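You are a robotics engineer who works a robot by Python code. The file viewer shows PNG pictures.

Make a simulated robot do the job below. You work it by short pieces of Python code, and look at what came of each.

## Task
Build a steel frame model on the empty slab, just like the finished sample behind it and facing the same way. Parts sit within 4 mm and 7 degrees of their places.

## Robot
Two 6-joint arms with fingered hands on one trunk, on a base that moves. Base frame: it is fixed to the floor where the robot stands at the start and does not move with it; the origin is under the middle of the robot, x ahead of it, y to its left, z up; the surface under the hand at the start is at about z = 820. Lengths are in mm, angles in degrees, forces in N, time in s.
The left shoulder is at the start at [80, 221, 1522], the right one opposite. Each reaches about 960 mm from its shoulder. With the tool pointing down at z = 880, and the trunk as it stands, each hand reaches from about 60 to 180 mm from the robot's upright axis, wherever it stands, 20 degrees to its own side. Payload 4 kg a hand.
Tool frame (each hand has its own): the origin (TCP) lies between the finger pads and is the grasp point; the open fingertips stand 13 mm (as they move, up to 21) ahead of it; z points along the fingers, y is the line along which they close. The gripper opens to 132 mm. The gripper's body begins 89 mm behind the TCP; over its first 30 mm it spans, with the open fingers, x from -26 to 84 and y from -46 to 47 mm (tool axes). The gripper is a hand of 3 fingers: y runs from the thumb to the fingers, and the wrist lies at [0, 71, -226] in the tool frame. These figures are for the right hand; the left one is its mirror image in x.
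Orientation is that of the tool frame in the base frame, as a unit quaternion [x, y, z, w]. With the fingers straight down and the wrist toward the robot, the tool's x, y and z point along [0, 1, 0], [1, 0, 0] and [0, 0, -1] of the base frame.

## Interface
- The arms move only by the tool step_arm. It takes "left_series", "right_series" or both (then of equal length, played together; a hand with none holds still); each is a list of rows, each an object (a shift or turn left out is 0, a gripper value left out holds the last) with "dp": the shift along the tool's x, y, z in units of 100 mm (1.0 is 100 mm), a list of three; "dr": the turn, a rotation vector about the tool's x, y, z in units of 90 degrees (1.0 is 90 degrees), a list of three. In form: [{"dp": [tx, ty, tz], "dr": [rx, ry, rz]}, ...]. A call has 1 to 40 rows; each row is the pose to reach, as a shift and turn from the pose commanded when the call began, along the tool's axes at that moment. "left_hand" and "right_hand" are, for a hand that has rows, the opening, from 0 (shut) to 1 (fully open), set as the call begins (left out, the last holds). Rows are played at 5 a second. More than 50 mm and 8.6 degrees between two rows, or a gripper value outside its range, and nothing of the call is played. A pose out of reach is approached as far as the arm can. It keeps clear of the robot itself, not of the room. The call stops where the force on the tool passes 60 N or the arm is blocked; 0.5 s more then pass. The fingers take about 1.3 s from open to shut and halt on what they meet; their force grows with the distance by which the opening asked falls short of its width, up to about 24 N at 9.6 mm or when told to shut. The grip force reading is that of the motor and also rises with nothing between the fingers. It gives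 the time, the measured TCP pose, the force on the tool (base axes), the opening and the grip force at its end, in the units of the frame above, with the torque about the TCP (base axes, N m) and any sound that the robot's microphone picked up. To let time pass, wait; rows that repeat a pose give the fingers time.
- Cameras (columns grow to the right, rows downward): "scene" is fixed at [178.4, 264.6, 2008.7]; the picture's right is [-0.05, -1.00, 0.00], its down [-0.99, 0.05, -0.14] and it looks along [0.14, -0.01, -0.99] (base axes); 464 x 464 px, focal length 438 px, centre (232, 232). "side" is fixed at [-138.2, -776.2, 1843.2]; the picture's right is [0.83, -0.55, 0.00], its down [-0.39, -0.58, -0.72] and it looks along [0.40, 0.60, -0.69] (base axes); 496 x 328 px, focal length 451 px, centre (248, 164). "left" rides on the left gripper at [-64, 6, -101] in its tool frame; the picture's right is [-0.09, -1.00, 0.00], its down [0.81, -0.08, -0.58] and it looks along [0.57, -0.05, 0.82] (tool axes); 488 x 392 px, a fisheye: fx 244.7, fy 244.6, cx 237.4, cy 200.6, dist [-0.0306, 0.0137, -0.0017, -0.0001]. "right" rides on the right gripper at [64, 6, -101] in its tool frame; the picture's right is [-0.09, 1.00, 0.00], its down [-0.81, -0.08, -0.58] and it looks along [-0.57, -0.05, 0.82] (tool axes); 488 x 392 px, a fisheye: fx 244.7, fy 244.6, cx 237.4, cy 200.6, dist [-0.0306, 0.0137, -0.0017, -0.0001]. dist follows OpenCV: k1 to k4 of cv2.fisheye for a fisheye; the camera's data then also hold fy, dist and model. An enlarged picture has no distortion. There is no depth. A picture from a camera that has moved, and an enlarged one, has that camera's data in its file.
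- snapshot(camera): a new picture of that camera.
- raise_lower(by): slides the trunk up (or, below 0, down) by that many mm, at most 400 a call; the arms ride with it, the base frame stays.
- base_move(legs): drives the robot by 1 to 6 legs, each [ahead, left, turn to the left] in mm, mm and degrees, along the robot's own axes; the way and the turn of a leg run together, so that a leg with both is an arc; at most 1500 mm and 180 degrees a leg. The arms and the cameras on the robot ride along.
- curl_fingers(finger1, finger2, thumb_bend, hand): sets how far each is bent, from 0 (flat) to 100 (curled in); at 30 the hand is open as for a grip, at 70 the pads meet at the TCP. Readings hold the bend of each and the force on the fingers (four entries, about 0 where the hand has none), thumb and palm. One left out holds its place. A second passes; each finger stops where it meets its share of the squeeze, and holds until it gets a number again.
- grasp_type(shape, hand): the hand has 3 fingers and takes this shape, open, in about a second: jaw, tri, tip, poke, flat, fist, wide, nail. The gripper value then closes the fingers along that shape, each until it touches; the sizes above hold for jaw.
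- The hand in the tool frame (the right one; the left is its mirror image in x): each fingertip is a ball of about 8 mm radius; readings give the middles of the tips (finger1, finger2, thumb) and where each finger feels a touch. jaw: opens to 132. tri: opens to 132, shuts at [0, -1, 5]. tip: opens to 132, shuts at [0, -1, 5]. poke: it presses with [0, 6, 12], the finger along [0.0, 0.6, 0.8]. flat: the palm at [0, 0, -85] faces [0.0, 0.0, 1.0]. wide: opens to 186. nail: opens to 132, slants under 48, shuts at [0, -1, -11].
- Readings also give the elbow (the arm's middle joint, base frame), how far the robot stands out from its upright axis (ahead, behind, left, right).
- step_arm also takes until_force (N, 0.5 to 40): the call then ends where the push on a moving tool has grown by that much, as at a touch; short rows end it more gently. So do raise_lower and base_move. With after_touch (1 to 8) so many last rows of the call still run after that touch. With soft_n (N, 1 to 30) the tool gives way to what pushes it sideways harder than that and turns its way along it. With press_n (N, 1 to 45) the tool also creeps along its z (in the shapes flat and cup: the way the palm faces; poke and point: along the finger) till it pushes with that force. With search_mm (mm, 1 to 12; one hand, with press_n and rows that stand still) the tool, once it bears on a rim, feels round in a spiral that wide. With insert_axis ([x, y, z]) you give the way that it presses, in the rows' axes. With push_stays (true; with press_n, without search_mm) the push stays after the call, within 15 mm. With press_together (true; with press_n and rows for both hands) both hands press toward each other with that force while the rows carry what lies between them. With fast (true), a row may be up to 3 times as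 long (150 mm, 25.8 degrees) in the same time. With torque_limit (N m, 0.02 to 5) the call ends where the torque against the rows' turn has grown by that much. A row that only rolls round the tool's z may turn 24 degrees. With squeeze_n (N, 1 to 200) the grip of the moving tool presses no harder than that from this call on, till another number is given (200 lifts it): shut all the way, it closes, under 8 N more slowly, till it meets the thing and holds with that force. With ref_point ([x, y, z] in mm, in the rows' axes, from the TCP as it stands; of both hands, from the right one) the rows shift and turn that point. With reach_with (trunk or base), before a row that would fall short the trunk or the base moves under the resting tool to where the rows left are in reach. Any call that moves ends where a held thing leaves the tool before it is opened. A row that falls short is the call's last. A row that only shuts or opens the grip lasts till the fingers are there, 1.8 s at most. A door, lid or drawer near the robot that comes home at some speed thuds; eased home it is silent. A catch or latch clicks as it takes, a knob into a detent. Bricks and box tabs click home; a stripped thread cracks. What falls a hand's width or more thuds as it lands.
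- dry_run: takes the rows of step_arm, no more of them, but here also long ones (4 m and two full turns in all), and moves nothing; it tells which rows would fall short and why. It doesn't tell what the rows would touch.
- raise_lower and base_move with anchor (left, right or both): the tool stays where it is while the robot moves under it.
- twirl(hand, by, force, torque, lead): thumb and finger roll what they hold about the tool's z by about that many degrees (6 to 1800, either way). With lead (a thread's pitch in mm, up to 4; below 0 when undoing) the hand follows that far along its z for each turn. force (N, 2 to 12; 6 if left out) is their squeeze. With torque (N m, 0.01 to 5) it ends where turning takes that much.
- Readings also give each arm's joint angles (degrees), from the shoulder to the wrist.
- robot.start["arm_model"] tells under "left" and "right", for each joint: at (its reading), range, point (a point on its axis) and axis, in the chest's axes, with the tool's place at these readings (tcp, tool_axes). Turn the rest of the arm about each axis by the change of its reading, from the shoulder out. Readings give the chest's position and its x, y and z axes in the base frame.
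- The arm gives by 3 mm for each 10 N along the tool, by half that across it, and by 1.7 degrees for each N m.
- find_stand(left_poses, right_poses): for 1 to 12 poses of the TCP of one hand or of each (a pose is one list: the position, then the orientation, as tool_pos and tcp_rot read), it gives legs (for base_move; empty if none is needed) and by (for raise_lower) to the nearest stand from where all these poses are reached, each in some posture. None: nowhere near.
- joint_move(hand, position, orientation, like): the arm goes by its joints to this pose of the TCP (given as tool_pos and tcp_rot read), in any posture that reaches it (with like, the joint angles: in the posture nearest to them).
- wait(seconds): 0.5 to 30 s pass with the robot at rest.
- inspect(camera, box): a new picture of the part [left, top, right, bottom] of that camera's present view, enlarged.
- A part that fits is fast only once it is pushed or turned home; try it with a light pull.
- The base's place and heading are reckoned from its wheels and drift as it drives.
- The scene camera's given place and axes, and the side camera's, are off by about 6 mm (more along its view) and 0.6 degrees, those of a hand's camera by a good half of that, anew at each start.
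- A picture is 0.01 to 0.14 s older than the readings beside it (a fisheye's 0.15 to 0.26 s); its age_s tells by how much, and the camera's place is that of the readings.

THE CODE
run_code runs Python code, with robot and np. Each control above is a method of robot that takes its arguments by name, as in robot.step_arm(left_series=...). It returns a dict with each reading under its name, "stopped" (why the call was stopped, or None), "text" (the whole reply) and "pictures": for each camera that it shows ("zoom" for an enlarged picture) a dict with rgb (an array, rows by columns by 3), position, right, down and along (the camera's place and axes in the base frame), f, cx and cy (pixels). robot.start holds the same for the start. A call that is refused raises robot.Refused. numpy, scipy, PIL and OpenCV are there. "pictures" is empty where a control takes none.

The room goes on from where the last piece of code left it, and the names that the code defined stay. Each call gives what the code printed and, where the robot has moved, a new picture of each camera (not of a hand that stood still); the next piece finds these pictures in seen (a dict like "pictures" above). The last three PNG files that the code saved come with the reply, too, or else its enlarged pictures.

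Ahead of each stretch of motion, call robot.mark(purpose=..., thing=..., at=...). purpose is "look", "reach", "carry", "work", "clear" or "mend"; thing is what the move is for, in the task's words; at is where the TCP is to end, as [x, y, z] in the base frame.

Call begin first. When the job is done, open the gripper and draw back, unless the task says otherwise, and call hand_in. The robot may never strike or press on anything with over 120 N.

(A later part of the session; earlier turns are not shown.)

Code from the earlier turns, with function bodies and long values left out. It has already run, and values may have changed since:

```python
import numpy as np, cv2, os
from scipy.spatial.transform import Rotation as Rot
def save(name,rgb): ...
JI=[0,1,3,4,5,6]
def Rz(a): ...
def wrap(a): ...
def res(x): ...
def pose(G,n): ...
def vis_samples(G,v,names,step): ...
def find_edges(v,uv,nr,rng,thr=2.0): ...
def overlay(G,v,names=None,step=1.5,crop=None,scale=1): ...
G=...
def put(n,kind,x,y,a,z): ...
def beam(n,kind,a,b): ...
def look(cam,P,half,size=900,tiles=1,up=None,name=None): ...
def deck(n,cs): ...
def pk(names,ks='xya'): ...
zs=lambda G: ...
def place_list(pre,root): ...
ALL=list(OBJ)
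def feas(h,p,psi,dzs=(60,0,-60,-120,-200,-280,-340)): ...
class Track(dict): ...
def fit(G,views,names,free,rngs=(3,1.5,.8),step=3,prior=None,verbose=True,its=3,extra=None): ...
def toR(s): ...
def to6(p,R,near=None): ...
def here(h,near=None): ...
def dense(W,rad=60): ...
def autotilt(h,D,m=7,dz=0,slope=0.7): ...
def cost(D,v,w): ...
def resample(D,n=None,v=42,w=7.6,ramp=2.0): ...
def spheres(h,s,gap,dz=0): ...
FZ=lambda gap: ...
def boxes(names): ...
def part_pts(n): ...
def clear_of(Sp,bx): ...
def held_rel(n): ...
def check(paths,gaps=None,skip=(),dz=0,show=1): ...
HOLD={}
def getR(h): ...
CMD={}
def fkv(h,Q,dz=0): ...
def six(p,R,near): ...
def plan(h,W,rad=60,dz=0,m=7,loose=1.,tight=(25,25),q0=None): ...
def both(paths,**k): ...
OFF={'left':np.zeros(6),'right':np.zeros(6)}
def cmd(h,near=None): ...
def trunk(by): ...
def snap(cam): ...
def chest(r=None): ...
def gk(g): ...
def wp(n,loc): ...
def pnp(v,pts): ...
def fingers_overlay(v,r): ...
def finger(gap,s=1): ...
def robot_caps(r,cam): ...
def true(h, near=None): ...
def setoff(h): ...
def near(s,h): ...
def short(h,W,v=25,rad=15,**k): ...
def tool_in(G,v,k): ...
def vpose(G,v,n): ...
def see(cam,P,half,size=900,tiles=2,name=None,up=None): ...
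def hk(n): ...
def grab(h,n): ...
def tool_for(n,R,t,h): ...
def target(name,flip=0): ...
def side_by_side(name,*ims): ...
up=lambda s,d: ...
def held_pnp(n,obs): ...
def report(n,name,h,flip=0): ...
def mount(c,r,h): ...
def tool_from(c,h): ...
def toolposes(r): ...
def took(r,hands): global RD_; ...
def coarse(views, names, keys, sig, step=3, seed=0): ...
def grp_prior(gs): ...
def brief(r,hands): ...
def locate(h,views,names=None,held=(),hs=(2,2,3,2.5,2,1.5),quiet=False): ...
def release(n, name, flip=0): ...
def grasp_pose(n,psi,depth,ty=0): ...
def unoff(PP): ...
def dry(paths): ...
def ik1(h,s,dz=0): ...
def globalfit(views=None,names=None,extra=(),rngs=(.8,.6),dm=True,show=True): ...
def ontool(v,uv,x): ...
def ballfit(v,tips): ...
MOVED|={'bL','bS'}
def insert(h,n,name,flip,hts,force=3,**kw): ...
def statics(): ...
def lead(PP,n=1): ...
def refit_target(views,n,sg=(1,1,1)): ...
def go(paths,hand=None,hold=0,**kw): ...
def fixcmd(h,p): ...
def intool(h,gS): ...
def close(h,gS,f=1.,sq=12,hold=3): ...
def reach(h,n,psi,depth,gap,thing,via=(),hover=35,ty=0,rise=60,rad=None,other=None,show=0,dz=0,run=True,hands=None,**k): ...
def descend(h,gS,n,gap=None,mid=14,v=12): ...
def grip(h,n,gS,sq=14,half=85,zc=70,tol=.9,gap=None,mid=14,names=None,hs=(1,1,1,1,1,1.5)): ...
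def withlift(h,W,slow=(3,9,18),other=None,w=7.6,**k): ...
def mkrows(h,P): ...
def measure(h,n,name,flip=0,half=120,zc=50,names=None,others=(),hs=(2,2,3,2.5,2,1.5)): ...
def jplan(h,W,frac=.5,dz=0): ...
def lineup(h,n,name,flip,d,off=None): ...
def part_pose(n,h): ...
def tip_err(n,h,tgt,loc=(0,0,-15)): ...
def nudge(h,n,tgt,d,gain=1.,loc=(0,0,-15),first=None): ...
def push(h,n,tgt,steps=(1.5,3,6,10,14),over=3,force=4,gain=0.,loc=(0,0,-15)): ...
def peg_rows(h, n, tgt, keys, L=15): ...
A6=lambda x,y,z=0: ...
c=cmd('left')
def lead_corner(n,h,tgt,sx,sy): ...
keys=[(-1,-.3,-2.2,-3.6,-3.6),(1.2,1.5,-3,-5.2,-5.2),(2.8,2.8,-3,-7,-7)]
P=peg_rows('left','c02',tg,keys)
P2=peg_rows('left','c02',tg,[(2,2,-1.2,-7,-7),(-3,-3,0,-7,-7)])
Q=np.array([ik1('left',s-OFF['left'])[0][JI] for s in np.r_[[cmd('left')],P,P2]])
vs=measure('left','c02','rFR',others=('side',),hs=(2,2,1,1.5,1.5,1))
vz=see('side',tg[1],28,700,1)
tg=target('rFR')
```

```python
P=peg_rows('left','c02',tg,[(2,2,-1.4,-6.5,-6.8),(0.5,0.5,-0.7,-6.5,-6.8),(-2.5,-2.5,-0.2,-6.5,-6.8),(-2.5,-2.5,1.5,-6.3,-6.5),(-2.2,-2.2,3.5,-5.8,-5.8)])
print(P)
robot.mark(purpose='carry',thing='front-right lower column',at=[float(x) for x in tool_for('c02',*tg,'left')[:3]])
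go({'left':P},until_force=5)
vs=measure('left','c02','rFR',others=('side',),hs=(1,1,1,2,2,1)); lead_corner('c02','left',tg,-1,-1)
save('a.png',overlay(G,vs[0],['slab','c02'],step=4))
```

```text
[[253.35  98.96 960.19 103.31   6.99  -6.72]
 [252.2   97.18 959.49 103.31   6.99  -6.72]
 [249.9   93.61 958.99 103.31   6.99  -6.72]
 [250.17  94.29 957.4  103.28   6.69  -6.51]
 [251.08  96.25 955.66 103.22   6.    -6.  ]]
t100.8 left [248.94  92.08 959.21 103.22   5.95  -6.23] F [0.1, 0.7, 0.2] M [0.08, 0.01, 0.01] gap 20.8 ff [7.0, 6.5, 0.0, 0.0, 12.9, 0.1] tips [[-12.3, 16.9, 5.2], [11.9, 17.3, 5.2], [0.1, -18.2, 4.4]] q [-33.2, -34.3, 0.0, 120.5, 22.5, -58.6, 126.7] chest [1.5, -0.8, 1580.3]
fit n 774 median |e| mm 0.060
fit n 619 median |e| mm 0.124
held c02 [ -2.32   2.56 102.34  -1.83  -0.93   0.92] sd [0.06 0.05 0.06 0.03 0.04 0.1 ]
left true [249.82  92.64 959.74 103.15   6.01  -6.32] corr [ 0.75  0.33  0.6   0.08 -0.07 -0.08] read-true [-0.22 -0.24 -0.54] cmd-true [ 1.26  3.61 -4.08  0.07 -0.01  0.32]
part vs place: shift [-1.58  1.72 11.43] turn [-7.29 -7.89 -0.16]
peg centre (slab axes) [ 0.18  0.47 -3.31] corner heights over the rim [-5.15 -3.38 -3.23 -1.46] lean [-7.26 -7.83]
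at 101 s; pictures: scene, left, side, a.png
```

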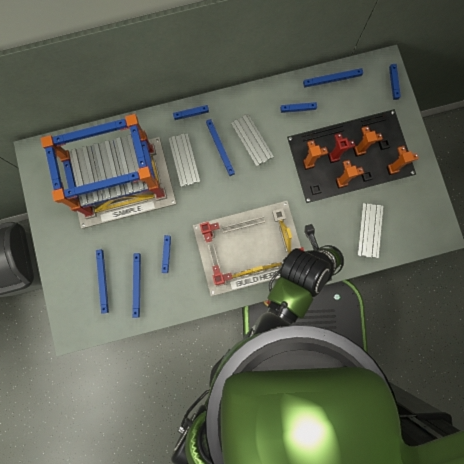

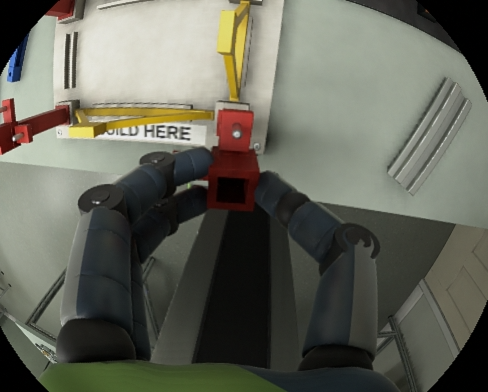

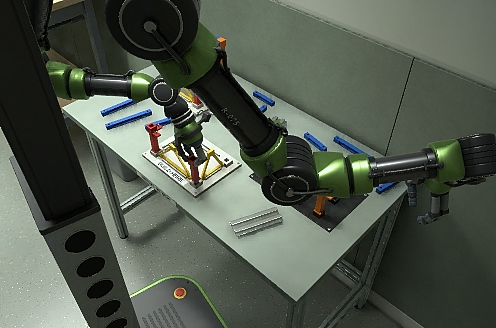

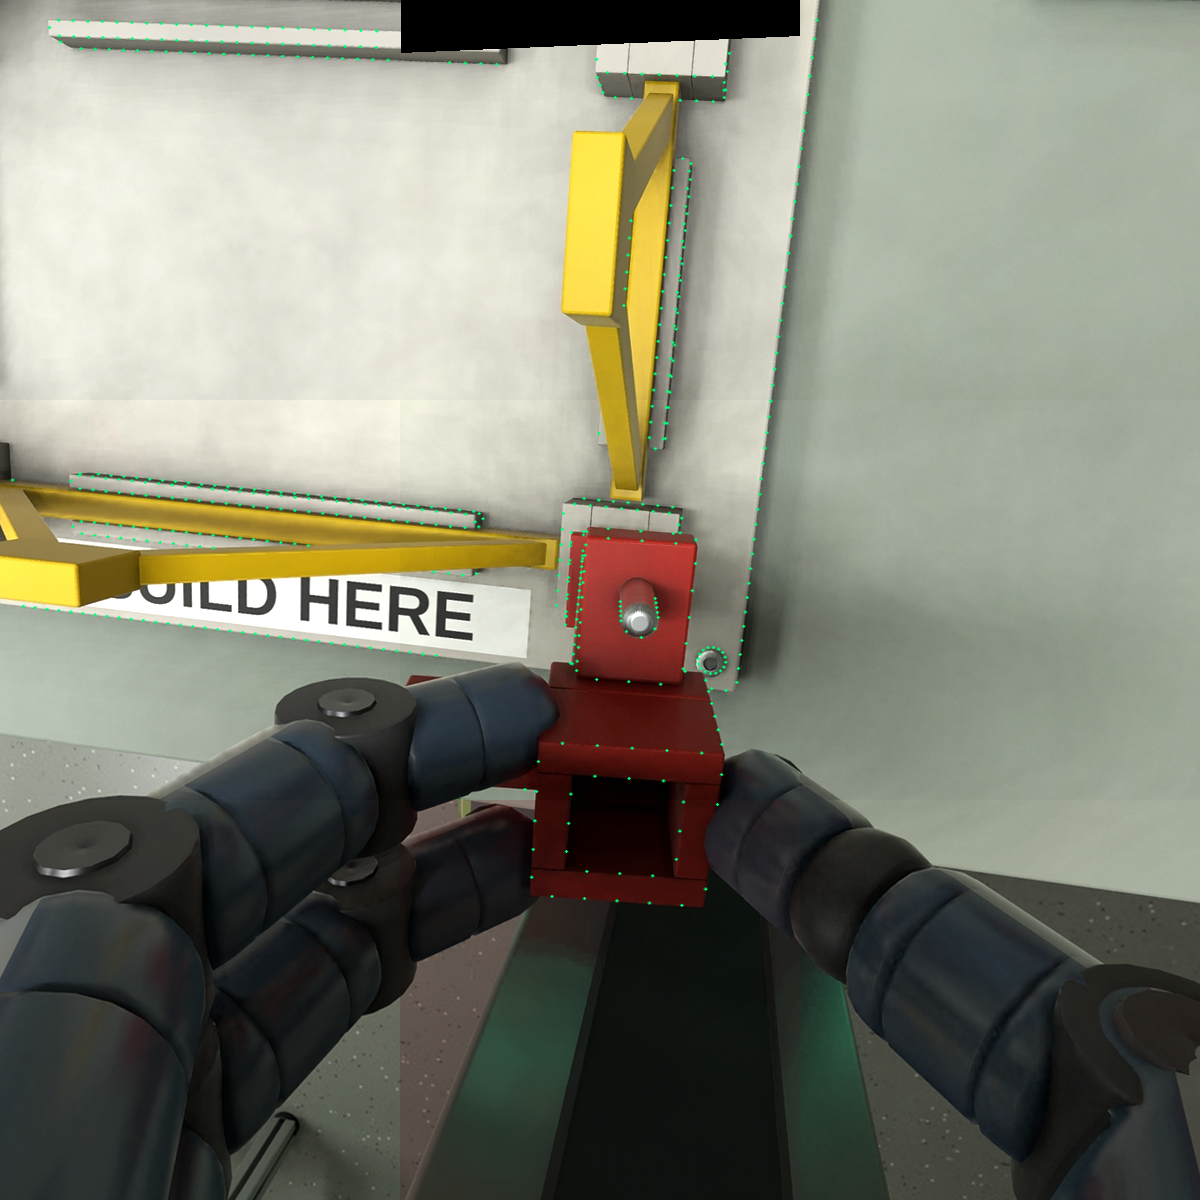

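```python
P=peg_rows('left','c02',tg,[(0.1,0.3,3.8,-5.5,-6),(0,0.2,4.8,-3.5,-3.8),(0,0,6.5,-1.8,-2),(0,0,9,-.6,-.6),(0,0,12,0,0),(0,0,15,0,0),(0,0,17.5,0,0)])
print(P)
go({'left':P},until_force=6)
vs=measure('left','c02','rFR',others=('side',),hs=(1,1,1,2,2,1)); lead_corner('c02','left',tg,-1,-1)
save('a.png',overlay(G,vs[0],['slab','c02'],step=4))
```

```text
[[253.79 100.54 956.03 103.22   4.13  -4.18]
 [256.74 105.66 955.73 103.11   1.96  -2.14]
 [259.4  109.8  954.37 103.08   0.18  -0.42]
 [261.19 113.13 951.98 103.09  -1.2    0.8 ]
 [262.14 114.59 948.99 103.1   -1.79   1.41]
 [262.14 114.59 945.99 103.1   -1.79   1.41]
 [262.14 114.59 943.49 103.1   -1.79   1.41]]
t102.8 left [260.48 110.62 949.05 102.95  -1.87   1.06] F [-0.9, -0.4, 3.5] M [0.07, -0.03, -0.04] gap 20.8 ff [7.1, 6.4, 0.1, 0.0, 13.7, 0.0] tips [[-12.3, 16.9, 5.2], [11.9, 17.3, 5.2], [0.1, -18.2, 4.4]] q [-11.0, -32.3, 0.0, 116.7, 40.7, -70.8, 105.1] chest [1.3, -1.0, 1580.4]
fit n 515 median |e| mm 0.063
fit n 638 median |e| mm 0.103
held c02 [ -2.16   2.74 101.74  -1.93  -0.77   0.69] sd [0.06 0.05 0.05 0.03 0.04 0.09]
left true [260.53 110.64 949.69 102.9   -1.89   1.06] corr [ 0.06 -0.    0.63 -0.02 -0.   -0.05] read-true [ 0.57  0.16 -0.69] cmd-true [ 1.61  3.95 -6.2   0.2   0.1   0.34]
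part vs place: shift [-0.26  0.51  0.22] turn [0.13 0.01 0.09]
peg centre (slab axes) [ -0.54  -0.26 -14.78] corner heights over the rim [-14.79 -14.79 -14.76 -14.76] lean [0.13 0.01]
at 103 s; pictures: scene, left, side, a.png
```

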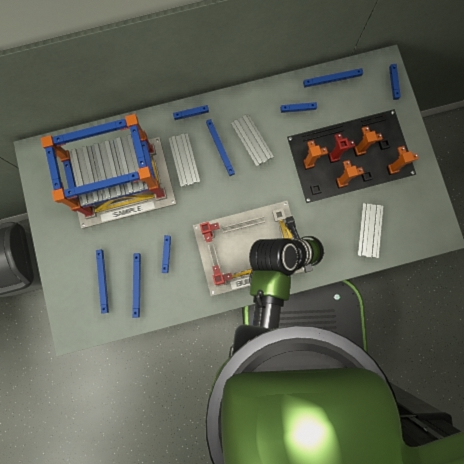

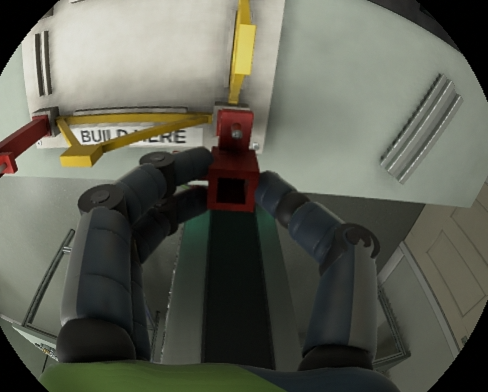

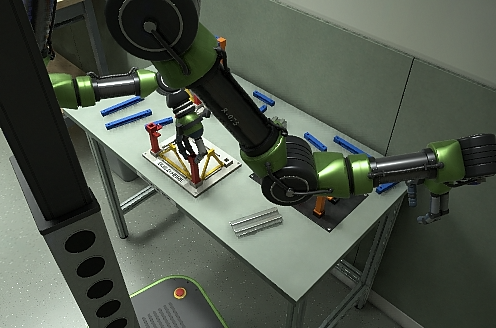

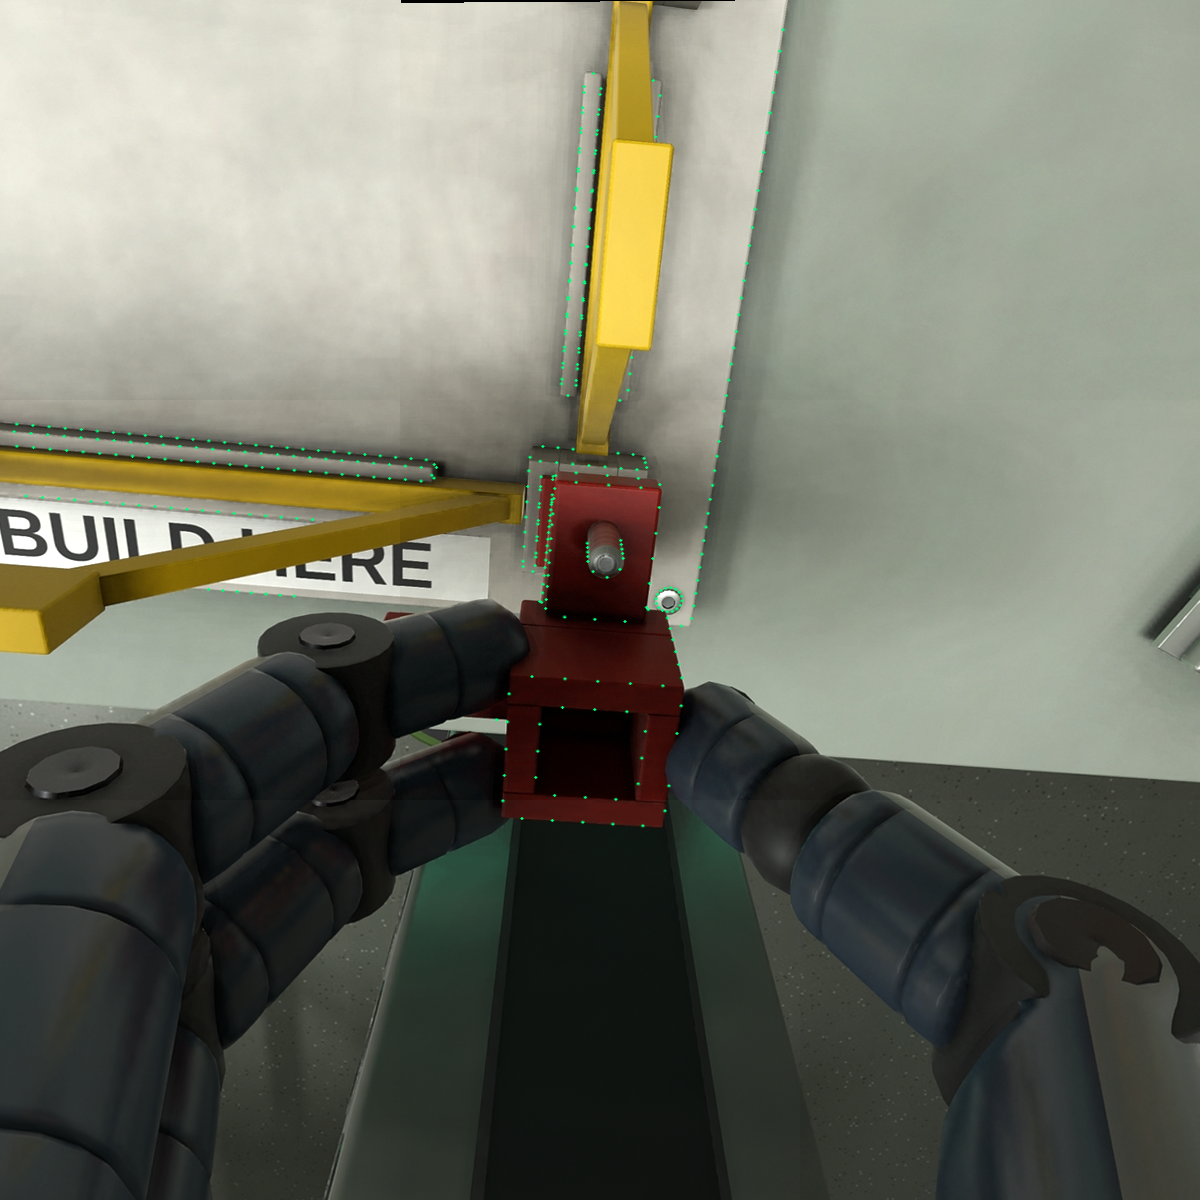

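```python
release('c02','rFR')
print(pose(G,'c11')[1],G['c11.a'],target('rBR')[1],G['slab.a'])
for h in('left','right'):
    for k in range(4):
        psi=G['c11.a']+90*k
        g=grasp_pose('c11',psi,7); Rr=toR(g).T@pose(G,'c11')[0]; tr=toR(g).T@(pose(G,'c11')[1]-g[:3])
        R,t=target('rBR'); Rt=R@Rr.T; s=to6(t-Rt@tr,Rt,0)
        print(h,round(psi),'fingers on side',np.round(Rr.T@[0,1,0]),'m grasp',round(ik1(h,g)[1],1),'place psi',round(s[3]),'m',round(ik1(h,s)[1],1), 'up60',round(ik1(h,up(s,60))[1],1))
gS,PP=reach('left','c11',G['c11.a']+wrap(12-G['c11.a'])//90*90 if 0 else 12.0,7,28,'red column',run=False,show=2,c3=103,rise=60)
```

```text
[546.31 -25.97 839.63] 12.251305507763282 [388.2  137.98 847.67] 12.243109994120301
left 12 fingers on side [1. 0. 0.] m grasp 13.5 place psi -168 m 33.6 up60 28.4
left 102 fingers on side [0. 1. 0.] m grasp 45.4 place psi -78 m 0.8 up60 -7.3
left 192 fingers on side [-1.  0.  0.] m grasp 47.5 place psi 12 m -12.7 up60 -22.1
left 282 fingers on side [-0. -1.  0.] m grasp 14.1 place psi 102 m 17.6 up60 17.5
right 12 fingers on side [1. 0. 0.] m grasp 4.1 place psi -168 m 42.3 up60 37.0
right 102 fingers on side [0. 1. 0.] m grasp 20.3 place psi -78 m 43.8 up60 35.6
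right 192 fingers on side [-1.  0.  0.] m grasp 8.1 place psi 12 m -0.5 up60 -10.7
right 282 fingers on side [-0. -1.  0.] m grasp 31.1 place psi 102 m 4.5 up60 -4.8
 0 | l [261 111 950 103  -2   1] q[-11 -32 117  41 -71 105] m 26    0 p_rFR | arms 302
 2 | l [266 108 990 102  -2   1] q[-11 -32 123  40 -76 109] m 24   25 p_rFR | arms 302
 4 | l [ 329   78 1012   90   -1    0] q[-15 -19 119  40 -88 108] m 27   61 p_rFR | arms 302
 6 | l [ 387   48 1009   76   -1    0] q[-17  -6 107  41 -97 100] m 18   93 p_yR | arms 302
 8 | l [ 439   23 1007   61    0   -1] q[ -19    5   95   41 -104   88] m 11   68 c01 | arms 301
10 | l [ 491   -2 1001   46    2   -2] q[ -21   16   81   38 -107   74] m  8   45 c01 | arms 298
12 | l [536 -23 993  32   4  -3] q[ -22   26   65   32 -109   58] m  6   39 c11 | arms 277
14 | l [546 -26 991  18   1  -1] q[ -23   33   51   27 -113   45] m  2   36 c11 | arms 264
16 | l [546 -26 976  12   0   0] q[ -23   37   42   24 -112   38] m  3   21 c11 | arms 262
{'left m': (0.6, 15), 'left': (0.3, 'p_rFR', 0), 'arms': (262, 16)}
['every row is in reach']
at 103 s; pictures: scene, side
```

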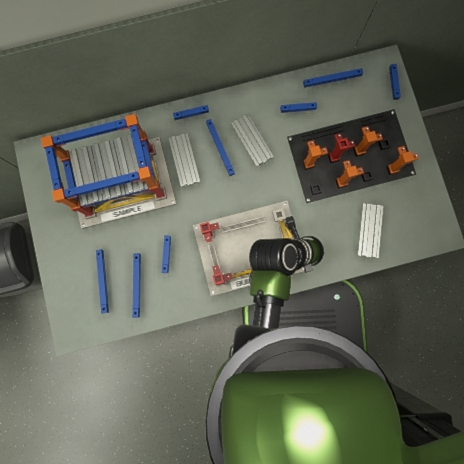

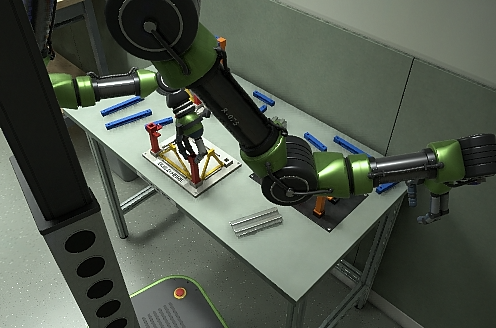

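```python
def letgo(h,thing,gap,rise=(0,0,6,18,34),other=None):
    c=cmd(h); P=np.array([up(c,d) for d in rise]); robot.mark(purpose='clear',thing=thing,at=[float(x) for x in (P[-1]-OFF[h])[:3]])
    return go({h:P,**(other or {})},hand={h:gap/132})
c0=cmd('left',103); CM0=CMD['left']
# plan from the risen pose first, so the two stretches follow at once
CMD['left']=(CM0[0]+[0,0,34],CM0[1]); OFF['left']=np.array([1.5,3,-4.5,0,0,0.2])
gS=near(grasp_pose('c11',12.25,7),'left'); gS[3]=12.25; hov=up(gS,28)+OFF['left']; c=cmd('left',103)
D=plan('left',[c,up(c,25),up(hov,25)+[0,0,0,0,3,0],hov],rad=[40,25]); PP=both({'left':D}); check(unoff(PP),{'left':35},show=3)
CMD['left']=CM0
letgo('left','front-right lower column',28)
robot.mark(purpose='reach',thing='last red column',at=[float(x) for x in gS[:3]])
go(PP,hand={'left':35/132},hold=2)
va=see('left',pose(G,'c11')[1]+[0,0,60],110,1000,2); locate('left',[va],names=statics()); refit_target([va],'c11'); intool('left',gS)
save('a.png',overlay(G,va,statics(),step=4))
```

```text
0 | l [263 110 992 102  -2   1] q[-11 -32 124  40 -77 110] m 23   29 p_rFR | arms 302
 3 | l [ 355   65 1004   83    0    0] q[-17 -12 113  39 -93 104] m 22   69 p_yR | arms 302
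 6 | l [ 431   27 1000   61    4   -3] q[ -20    2   98   37 -101   87] m 14   67 c01 | arms 299
 9 | l [502  -6 992  39   8  -5] q[ -23   15   80   31 -106   66] m  9   34 c01 | arms 297
12 | l [542 -24 983  18   4   0] q[ -24   31   54   25 -112   45] m  3   30 c11 | arms 264
14 | l [546 -26 969  12   0   0] q[ -23   38   40   24 -110   37] m  5   17 c11 | arms 263
{'left m': (2.4, 13), 'left': (16.7, 'c11', 14), 'arms': (263, 13)}
t105.3 left [260.69 113.37 982.2  102.97  -1.82   1.11] F [0.5, 0.3, 0.3] M [-0.04, 0.02, 0.01] gap 28.1 ff [0.0, 0.1, 0.0, 0.1, 0.0, 0.0] tips [[-12.2, 20.8, 5.4], [11.7, 21.7, 4.9], [-0.3, -23.4, 3.4]] q [-10.4, -33.3, 0.0, 122.6, 39.9, -74.9, 107.9] chest [1.4, -1.0, 1580.3]
t109.6 left [545.78 -26.71 967.7   12.12   0.27  -0.07] F [0.5, 0.0, 0.1] M [0.01, -0.03, 0.0] gap 35.8 ff [0.1, 0.0, 0.1, 0.1, 0.0, 0.1] tips [[-11.6, 25.6, 4.8], [11.5, 26.1, 4.6], [-0.3, -26.9, 4.3]] q [-23.5, 36.0, 0.0, 42.7, 23.6, -110.9, 37.5] chest [4.5, -0.5, 1580.9]
fit n 1706 median |e| mm 0.123
left true [546.52 -27.45 967.9   12.1    0.25  -0.05] corr [ 0.74 -0.78  0.18  0.02  0.02 -0.02] read-true [0.48 0.15 0.4 ] cmd-true [ 1.29  4.47 -3.44  0.15 -0.25  0.25]
c11 moved in my model by [-0.05  0.08  0.06]
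tool off by (tool axes) [ -1.49  -0.11 -26.94] [-0.15  0.25 -0.05]
at 110 s; pictures: scene, left, side, a.png
```

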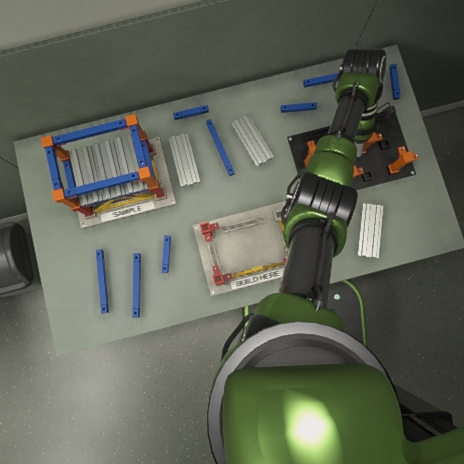

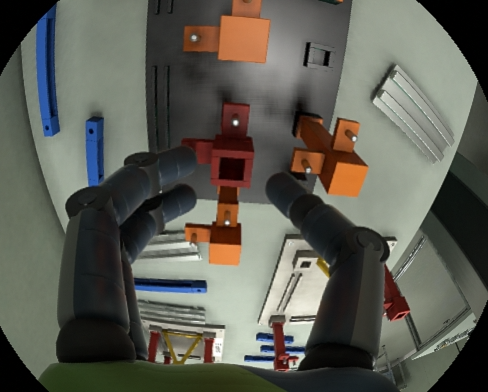

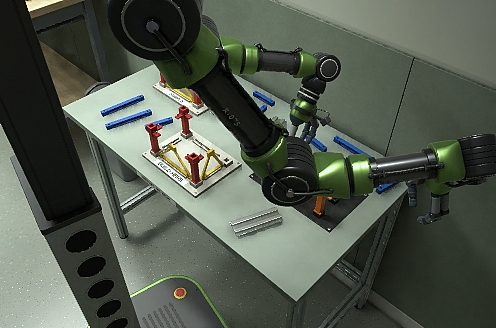

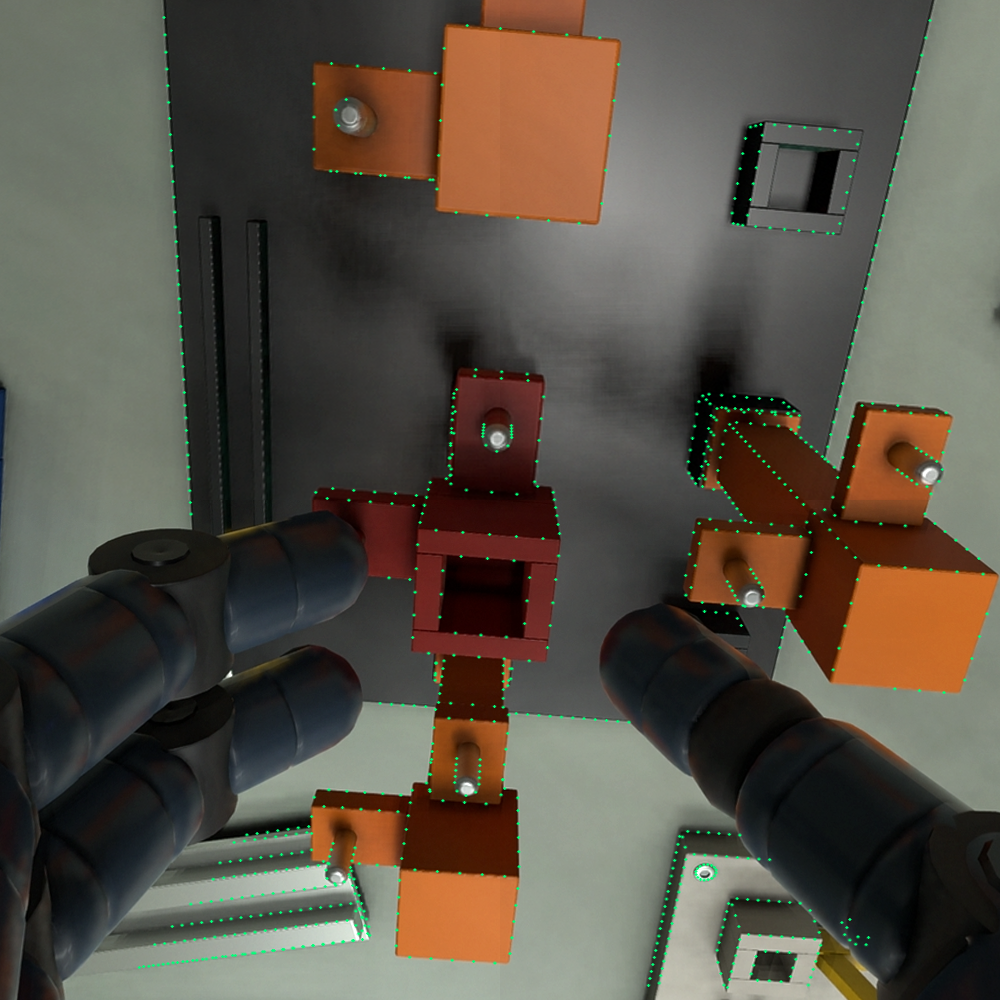

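```python
gS=grasp_pose('c11',G['c11.a'],7)
va=grip('left','c11',gS,sq=14)
save('a.png',overlay(G,va,statics()+['c11'],step=4))
R,t=target('rBR'); sT=tool_for('c11',R,t,'left'); print(sT)
```

```text
{'left m': (5.7, 0), 'left': (8.6, 'c01', 3), 'arms': (262, 0)}
t110.9 left [545.12 -24.47 942.02  12.52  -0.14   0.  ] F [0.6, -0.5, -0.1] M [-0.01, -0.01, 0.01] gap 35.8 ff [0.2, 0.1, 0.1, 0.0, 0.1, 0.1] tips [[-11.6, 25.6, 4.8], [11.5, 26.1, 4.6], [-0.3, -26.9, 4.3]] q [-23.2, 38.9, 0.0, 32.9, 22.8, -104.8, 35.0] chest [4.7, -0.6, 1580.9]
fit n 1346 median |e| mm 0.134
left true [545.22 -24.44 943.07  12.56   0.04   0.15] corr [-0.12 -0.28  0.9   0.19 -0.15  0.04] read-true [0.68 0.34 0.13] cmd-true [ 2.34  3.02 -5.54 -0.1  -0.3   0.09]
tool off by (tool axes) [ 1.65 -0.71 -2.11] [0.25 0.04 0.15]
t112.2 left [546.72 -24.85 940.62  12.45  -0.07   0.27] F [0.7, -0.1, 0.0] M [-0.01, -0.03, 0.01] gap 21.2 ff [5.3, 6.0, 0.0, 0.0, 11.4, 0.1] tips [[-11.3, 18.1, 5.0], [11.5, 18.5, 5.4], [0.1, -18.0, 3.0]] q [-23.4, 40.1, 0.0, 30.3, 22.7, -103.4, 34.4] chest [4.7, -0.5, 1580.9]
fit n 1080 median |e| mm 0.138
left true [546.11 -25.73 940.44  12.47   0.     0.1 ] corr [-0.77 -0.6   0.03 -0.15 -0.11  0.03] read-true [ 0.49 -0.07 -1.84] cmd-true [ 2.28  3.14 -4.6  -0.01 -0.26  0.14]
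in hand [ -0.38   0.11 100.81]
fit n 222 median |e| mm 0.065
held [ -0.77  -0.39 100.55   0.21  -0.19  -0.26]
[388.23 137.73 948.22 192.15   0.21   0.29]
at 112 s; pictures: scene, left, side, a.png
```

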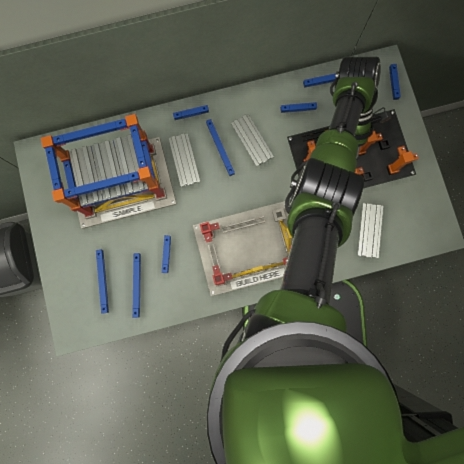

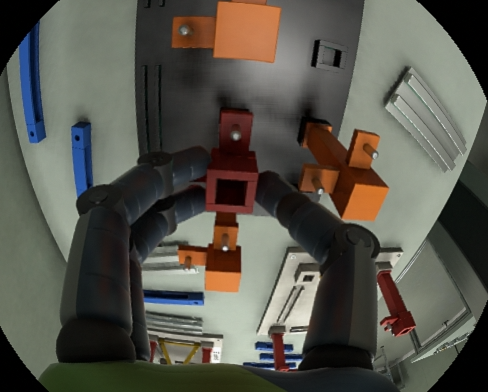

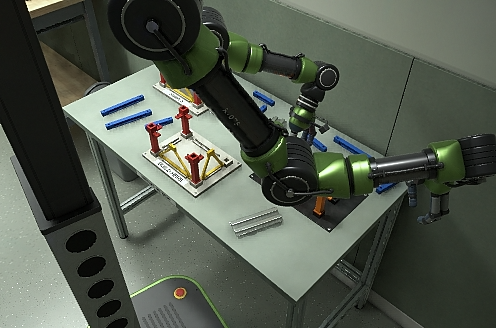

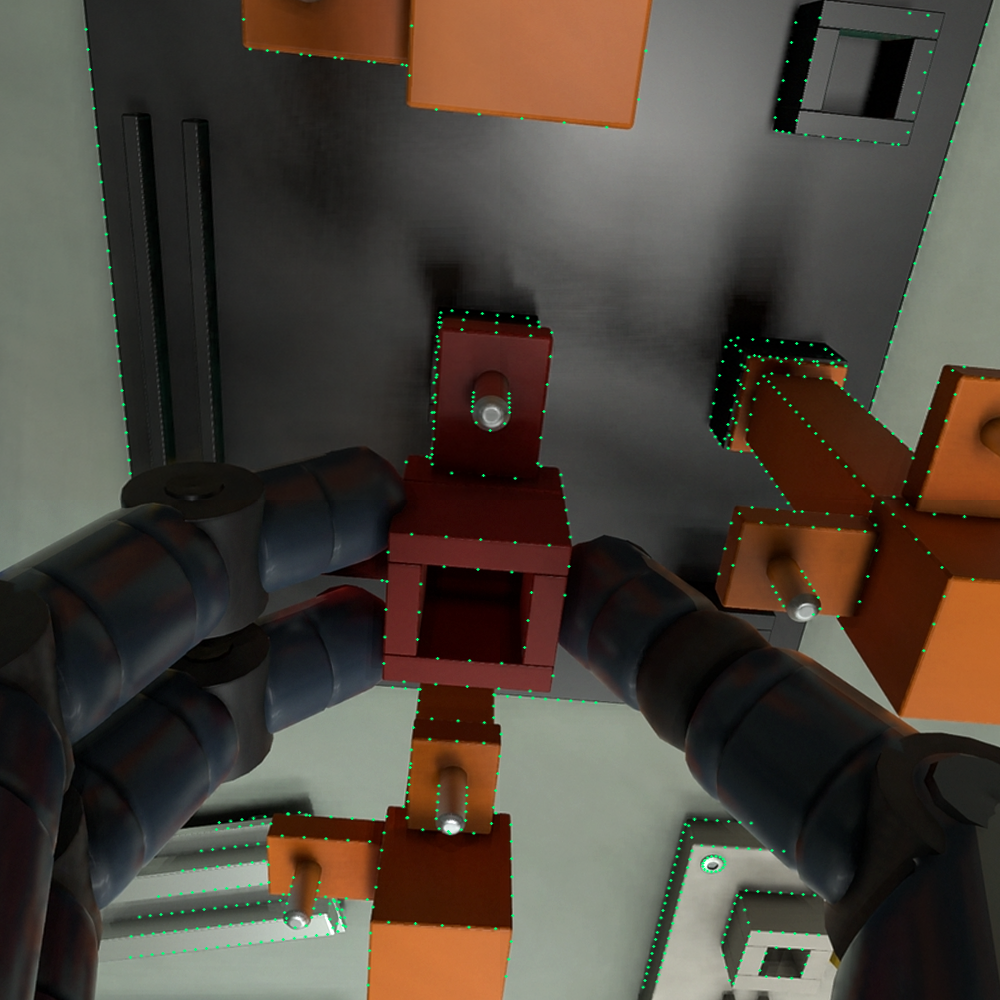

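```python
tg=target('rBR'); LEAN=7.5
def hover_lean(h,n,tgt,sx,sy,z=6,psi=None,o=2.2):
    s=peg_rows(h,n,tgt,[(-o*sx,-o*sy,-z,LEAN*sx,LEAN*sy)])[0]
    if psi is not None: s[3]=psi+wrap(s[3]-psi)
    return s
c=cmd('left',12); OFF['left']=np.array([2,2.5,-4.5,0,0,0.1])
for sx,sy in((1,-1),(1,1),(-1,-1),(-1,1)):
    hv=hover_lean('left','c11',tg,sx,sy,psi=-168); print(sx,sy,hv,ik1('left',hv))
hv=hover_lean('left','c11',tg,1,-1,psi=-168)
for z in (985,1000,1030,1070):
  for p in [(546,-26),(510,11),(470,50),(430,92)]:
    out=[]
    for psi in (12,-10,-30,-50,-70,-90):
        for th in range(0,50):
            q,m=ik1('left',np.array([*p,z,psi,th,0.]))
            if q is not None and m>4: break
        out.append(th)
    print(z,p,out)
```

```text
1 -1 [ 405.5   130.41  962.72 -167.33    7.7    -7.14] (array([ -23.52,   -9.8 ,    0.  ,  104.45,  -24.28,  -72.13, -143.9 ]), np.float64(28.098402693751694))
1 1 [ 400.06  155.5   962.78 -168.37    7.68    7.95] (array([  -8.96,  -16.09,    0.  ,  109.79,   -5.74,  -61.08, -154.73]), np.float64(17.27012914498181))
-1 -1 [ 380.41  124.96  962.71 -168.31   -7.26   -7.16] (array([ -34.56,  -19.45,    0.  ,  109.45,  -41.46,  -63.95, -125.92]), np.float64(37.55469335432137))
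-1 1 [ 374.96  150.06  962.78 -167.38   -7.28    7.92] (array([ -18.04,  -27.46,    0.  ,  114.69,  -23.88,  -44.19, -136.18]), np.float64(32.31211229513694))
985 (546, -26) [13, 21, 22, 20, 11, 0]
985 (510, 11) [21, 25, 26, 24, 18, 1]
985 (470, 50) [24, 27, 28, 26, 21, 7]
985 (430, 92) [26, 28, 28, 26, 21, 8]
1000 (546, -26) [18, 25, 26, 24, 17, 0]
1000 (510, 11) [24, 28, 29, 27, 22, 8]
1000 (470, 50) [27, 30, 30, 29, 24, 12]
1000 (430, 92) [28, 30, 30, 29, 24, 12]
1030 (546, -26) [26, 31, 32, 30, 26, 12]
1030 (510, 11) [31, 33, 34, 33, 29, 19]
1030 (470, 50) [33, 34, 35, 34, 31, 23]
1030 (430, 92) [33, 34, 34, 33, 31, 23]
1070 (546, -26) [35, 38, 38, 37, 35, 28]
1070 (510, 11) [39, 40, 40, 39, 38, 34]
1070 (470, 50) [40, 40, 40, 40, 40, 38]
1070 (430, 92) [40, 40, 40, 40, 40, 39]
at 112 s; pictures: none, as the robot has not moved
```

```python
def tiltpose(x,y,z,psi,th,az):
    # tool pointing outward by th degrees toward azimuth az
    R=Rot.from_rotvec(np.radians(th)*np.array([np.sin(np.radians(az)),-np.cos(np.radians(az)),0])).as_matrix()@toR(np.array([0,0,0,psi,0,0.]))
    return to6(np.array([x,y,z],float),R,psi)
c=cmd('left',12); pre=np.array([up(c,d) for d in (3,9,18)])
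W=[pre[-1],tiltpose(549,-23,1000,8,18,0),tiltpose(505,20,1050,-45,36,-25),tiltpose(430,105,1035,-135,8,-15),up(hv,35),hv]
for w in W: print(w,ik1('left',w))
D=jplan('left',W); P=np.r_[pre,resample(D,ramp=2)]; print(len(P)); PP={'left':P}
check(unoff(PP),{'left':22},show=1); dry(PP)
```

```text
[548.4  -22.59 953.84  12.46  -0.25   0.25] (array([ -23.09,   39.49,    0.  ,   33.63,   22.98, -106.45,   35.52]), np.float64(8.551681746632667))
[ 549.    -23.   1000.      8.41   17.82   -2.59] (array([ -26.74,   22.1 ,    0.  ,   72.47,   15.38, -111.17,   37.34]), np.float64(3.8254698776556637))
[ 505.     20.   1050.    -49.22   33.53   13.95] (array([ -28.99,    2.3 ,    0.  ,  104.88,  -13.21, -109.79,  -16.05]), np.float64(5.210593916364758))
[ 430.    105.   1035.   -134.76   -3.99    6.94] (array([ -30.44,  -10.19,    0.  ,  114.75,  -40.56,  -85.76, -105.84]), np.float64(29.23565421107277))
[ 405.5   130.41  997.72 -167.33    7.7    -7.14] (array([ -23.51,   -9.69,    0.  ,  110.18,  -23.63,  -77.47, -146.37]), np.float64(25.631498734811316))
[ 405.5   130.41  962.72 -167.33    7.7    -7.14] (array([ -23.52,   -9.8 ,    0.  ,  104.45,  -24.28,  -72.13, -143.9 ]), np.float64(28.098402693751694))
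33
 0 | l [546 -25 943  12   0   0] q[ -23   41   29   23 -103   34] m 12   15 c01 held   -4 rack | arms 267
 1 | l [546 -25 949  12   0   0] q[ -23   40   32   23 -105   35] m 10   19 c01 held   -6 rack | arms 266
 2 | l [546 -25 958  12   0   0] q[ -23   38   36   23 -108   36] m  7   25 c01 held    3 rack | arms 265
 3 | l [549 -26 960  12   1   0] q[ -24   37   40   23 -108   37] m  7   27 c01 held    5 rack | arms 263
 4 | l [553 -28 969  10   7  -1] q[ -25   32   50   20 -109   37] m  6   35 c01 held   14 rack | arms 260
 5 | l [553 -28 985   8  13  -2] q[ -26   26   63   17 -111   36] m  4   45 c01 held   31 c12 | arms 261
 6 | l [551 -24 996   3  19  -3] q[ -27   22   72   13 -111   31] m  4   53 c01 held   38 c10 | arms 269
 7 | l [ 547  -20 1006   -3   23   -3] q[ -27   18   79    9 -111   25] m  4   58 c01 held   40 c10 | arms 279
 8 | l [ 543  -15 1014  -10   27   -1] q[ -28   15   84    6 -111   19] m  4   64 c01 held   42 c10 | arms 280
 9 | l [ 538  -10 1022  -17   30    1] q[ -28   12   89    2 -111   12] m  4   67 c10 held   41 c10 | arms 277
10 | l [ 531   -5 1029  -25   32    3] q[ -28   10   93   -2 -111    5] m  4   70 c10 held   41 c10 | arms 273
11 | l [ 525   -1 1035  -34   33    6] q[ -29    8   96   -6 -110   -3] m  5   73 c10 held   42 c10 | arms 270
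12 | l [ 518    3 1039  -42   34    9] q[ -29    6   99   -9 -109  -10] m  6   77 c10 held   42 c10 | arms 268
13 | l [ 511    6 1043  -51   34   12] q[ -29    4  102  -12 -108  -18] m  7   81 c10 held   41 c10 | arms 266
14 | l [ 504    9 1045  -59   33   15] q[ -29    2  104  -15 -107  -25] m  8   84 c10 held   40 c10 | arms 264
15 | l [ 496   12 1047  -67   31   18] q[ -30    1  106  -18 -106  -32] m  9   87 c10 held   37 c10 | arms 263
16 | l [ 489   16 1047  -75   29   20] q[ -30   -1  107  -20 -104  -40] m 11   89 c10 held   33 c01 | arms 263
17 | l [ 481   21 1047  -83   26   21] q[ -30   -2  109  -22 -102  -47] m 13   91 c10 held   26 c01 | arms 262
18 | l [ 474   26 1045  -89   23   22] q[ -30   -3  110  -25 -101  -54] m 14   93 c10 held   18 c01 | arms 262
19 | l [ 467   32 1043  -96   20   21] q[-30  -4 110 -27 -99 -61] m 16   94 c10 held   18 c01 | arms 262
20 | l [ 460   39 1041 -102   16   21] q[-30  -5 111 -29 -97 -68] m 18   95 c10 held   23 c01 | arms 262
21 | l [ 453   47 1039 -108   13   20] q[-30  -6 112 -31 -95 -75] m 20   97 c10 held   30 c10 | arms 263
22 | l [ 446   56 1037 -114    9   18] q[-30  -7 113 -32 -93 -82] m 22  100 c10 held   37 c10 | arms 264
23 | l [ 440   65 1035 -120    6   15] q[-30  -7 113 -34 -91 -89] m 24  103 c10 held   45 c10 | arms 265
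24 | l [ 433   76 1033 -126    4   12] q[-30  -8 113 -35 -90 -96] m 25  108 c10 held   54 c10 | arms 267
25 | l [ 427   86 1030 -132    2    9] q[ -30   -9  114  -35  -88 -103] m 27  112 c10 held   67 c10 | arms 270
26 | l [ 422   97 1027 -138    1    5] q[ -29   -9  114  -35  -86 -111] m 29  108 p_yR held   73 slab | arms 273
27 | l [ 416  106 1024 -145    0    1] q[ -29  -10  114  -35  -84 -118] m 31  100 p_yR held   63 slab | arms 278
28 | l [ 411  113 1018 -151    2   -2] q[ -28  -10  113  -32  -83 -126] m 32   92 p_yR held   50 p_yR | arms 284
29 | l [ 407  119 1011 -157    4   -5] q[ -26  -10  112  -29  -81 -134] m 34   84 p_yR held   38 p_yR | arms 292
30 | l [ 405  125 1000 -164    7   -7] q[ -25  -10  111  -26  -79 -142] m 30   75 p_yR held   29 p_yR | arms 301
31 | l [ 404  128  977 -167    8   -7] q[ -24  -10  107  -24  -75 -144] m 28   58 p_yR held   14 slab | arms 302
32 | l [ 404  128  967 -167    8   -7] q[ -24  -10  105  -24  -73 -144] m 28   51 p_yR held    4 slab | arms 302
{'left m': (3.7, 7), 'left': (14.9, 'c01', 0), 'arms': (260, 4)}
['every row is in reach']
at 112 s; pictures: scene, side
```

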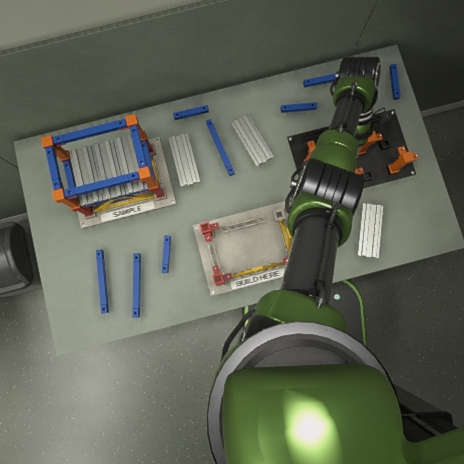

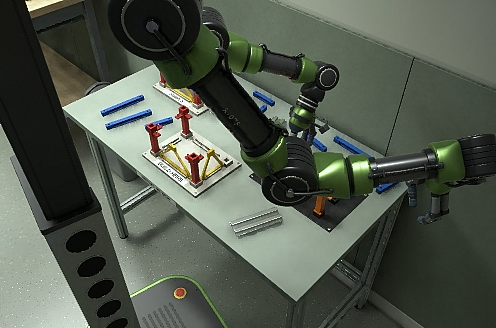

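```python
hv=hover_lean('left','c11',tg,1,-1,z=7,psi=-168)
pre=np.array([up(c,d) for d in (3,9,17,24)])
W=[pre[-1],tiltpose(549,-23,1000,8,18,0),tiltpose(505,22,1052,-45,36,-25),tiltpose(432,107,1040,-135,8,-15),up(hv,35),hv]
D=jplan('left',W); P=np.r_[pre,resample(D,ramp=2)]; PP={'left':P}; check(unoff(PP),{'left':22},show=0)
if dry(PP):
    robot.mark(purpose='carry',thing='back-right lower column',at=[float(x) for x in tool_for('c11',*tg,'left')[:3]])
    go(PP,hold=2)
    vs=measure('left','c11','rBR',others=('side',)); lead_corner('c11','left',tg,1,-1)
    save('a.png',overlay(G,vs[0],['slab','c11'],step=4))
```

```text
{'left m': (3.5, 8), 'left': (14.9, 'c01', 0), 'arms': (260, 5)}
['every row is in reach']
t119.6 left [ 402.9   127.35  968.34 -167.3     7.57   -6.96] F [-0.1, -0.1, -0.6] M [-0.01, -0.01, 0.03] gap 21.2 ff [5.8, 6.3, 0.0, 0.0, 12.2, 0.0] tips [[-11.5, 16.7, 4.8], [11.8, 16.3, 5.3], [0.1, -17.9, 4.3]] q [-24.1, -10.4, 0.0, 105.9, -24.5, -72.7, -143.5] chest [4.6, -1.4, 1580.5]
fit n 880 median |e| mm 0.076
fit n 279 median |e| mm 0.043
held c11 [  1.06  -1.86 100.32   1.14   1.09  -0.21] sd [0.15 0.17 0.16 0.09 0.13 0.13]
left true [ 403.11  126.75  968.57 -167.33    7.66   -6.87] corr [ 0.35 -0.4   0.14 -0.11  0.07 -0.02] read-true [ 0.19 -0.05  0.23] cmd-true [ 2.39  3.66 -4.86  0.01  0.05 -0.27]
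part vs place: shift [-0.66  3.27 21.82] turn [-5.85 -6.53  0.01]
peg centre (slab axes) [-1.04 -1.74  7.  ] corner heights over the rim [5.49 6.92 7.08 8.51] lean [ 6.5  -5.83]
at 120 s; pictures: scene, left, side, a.png
```

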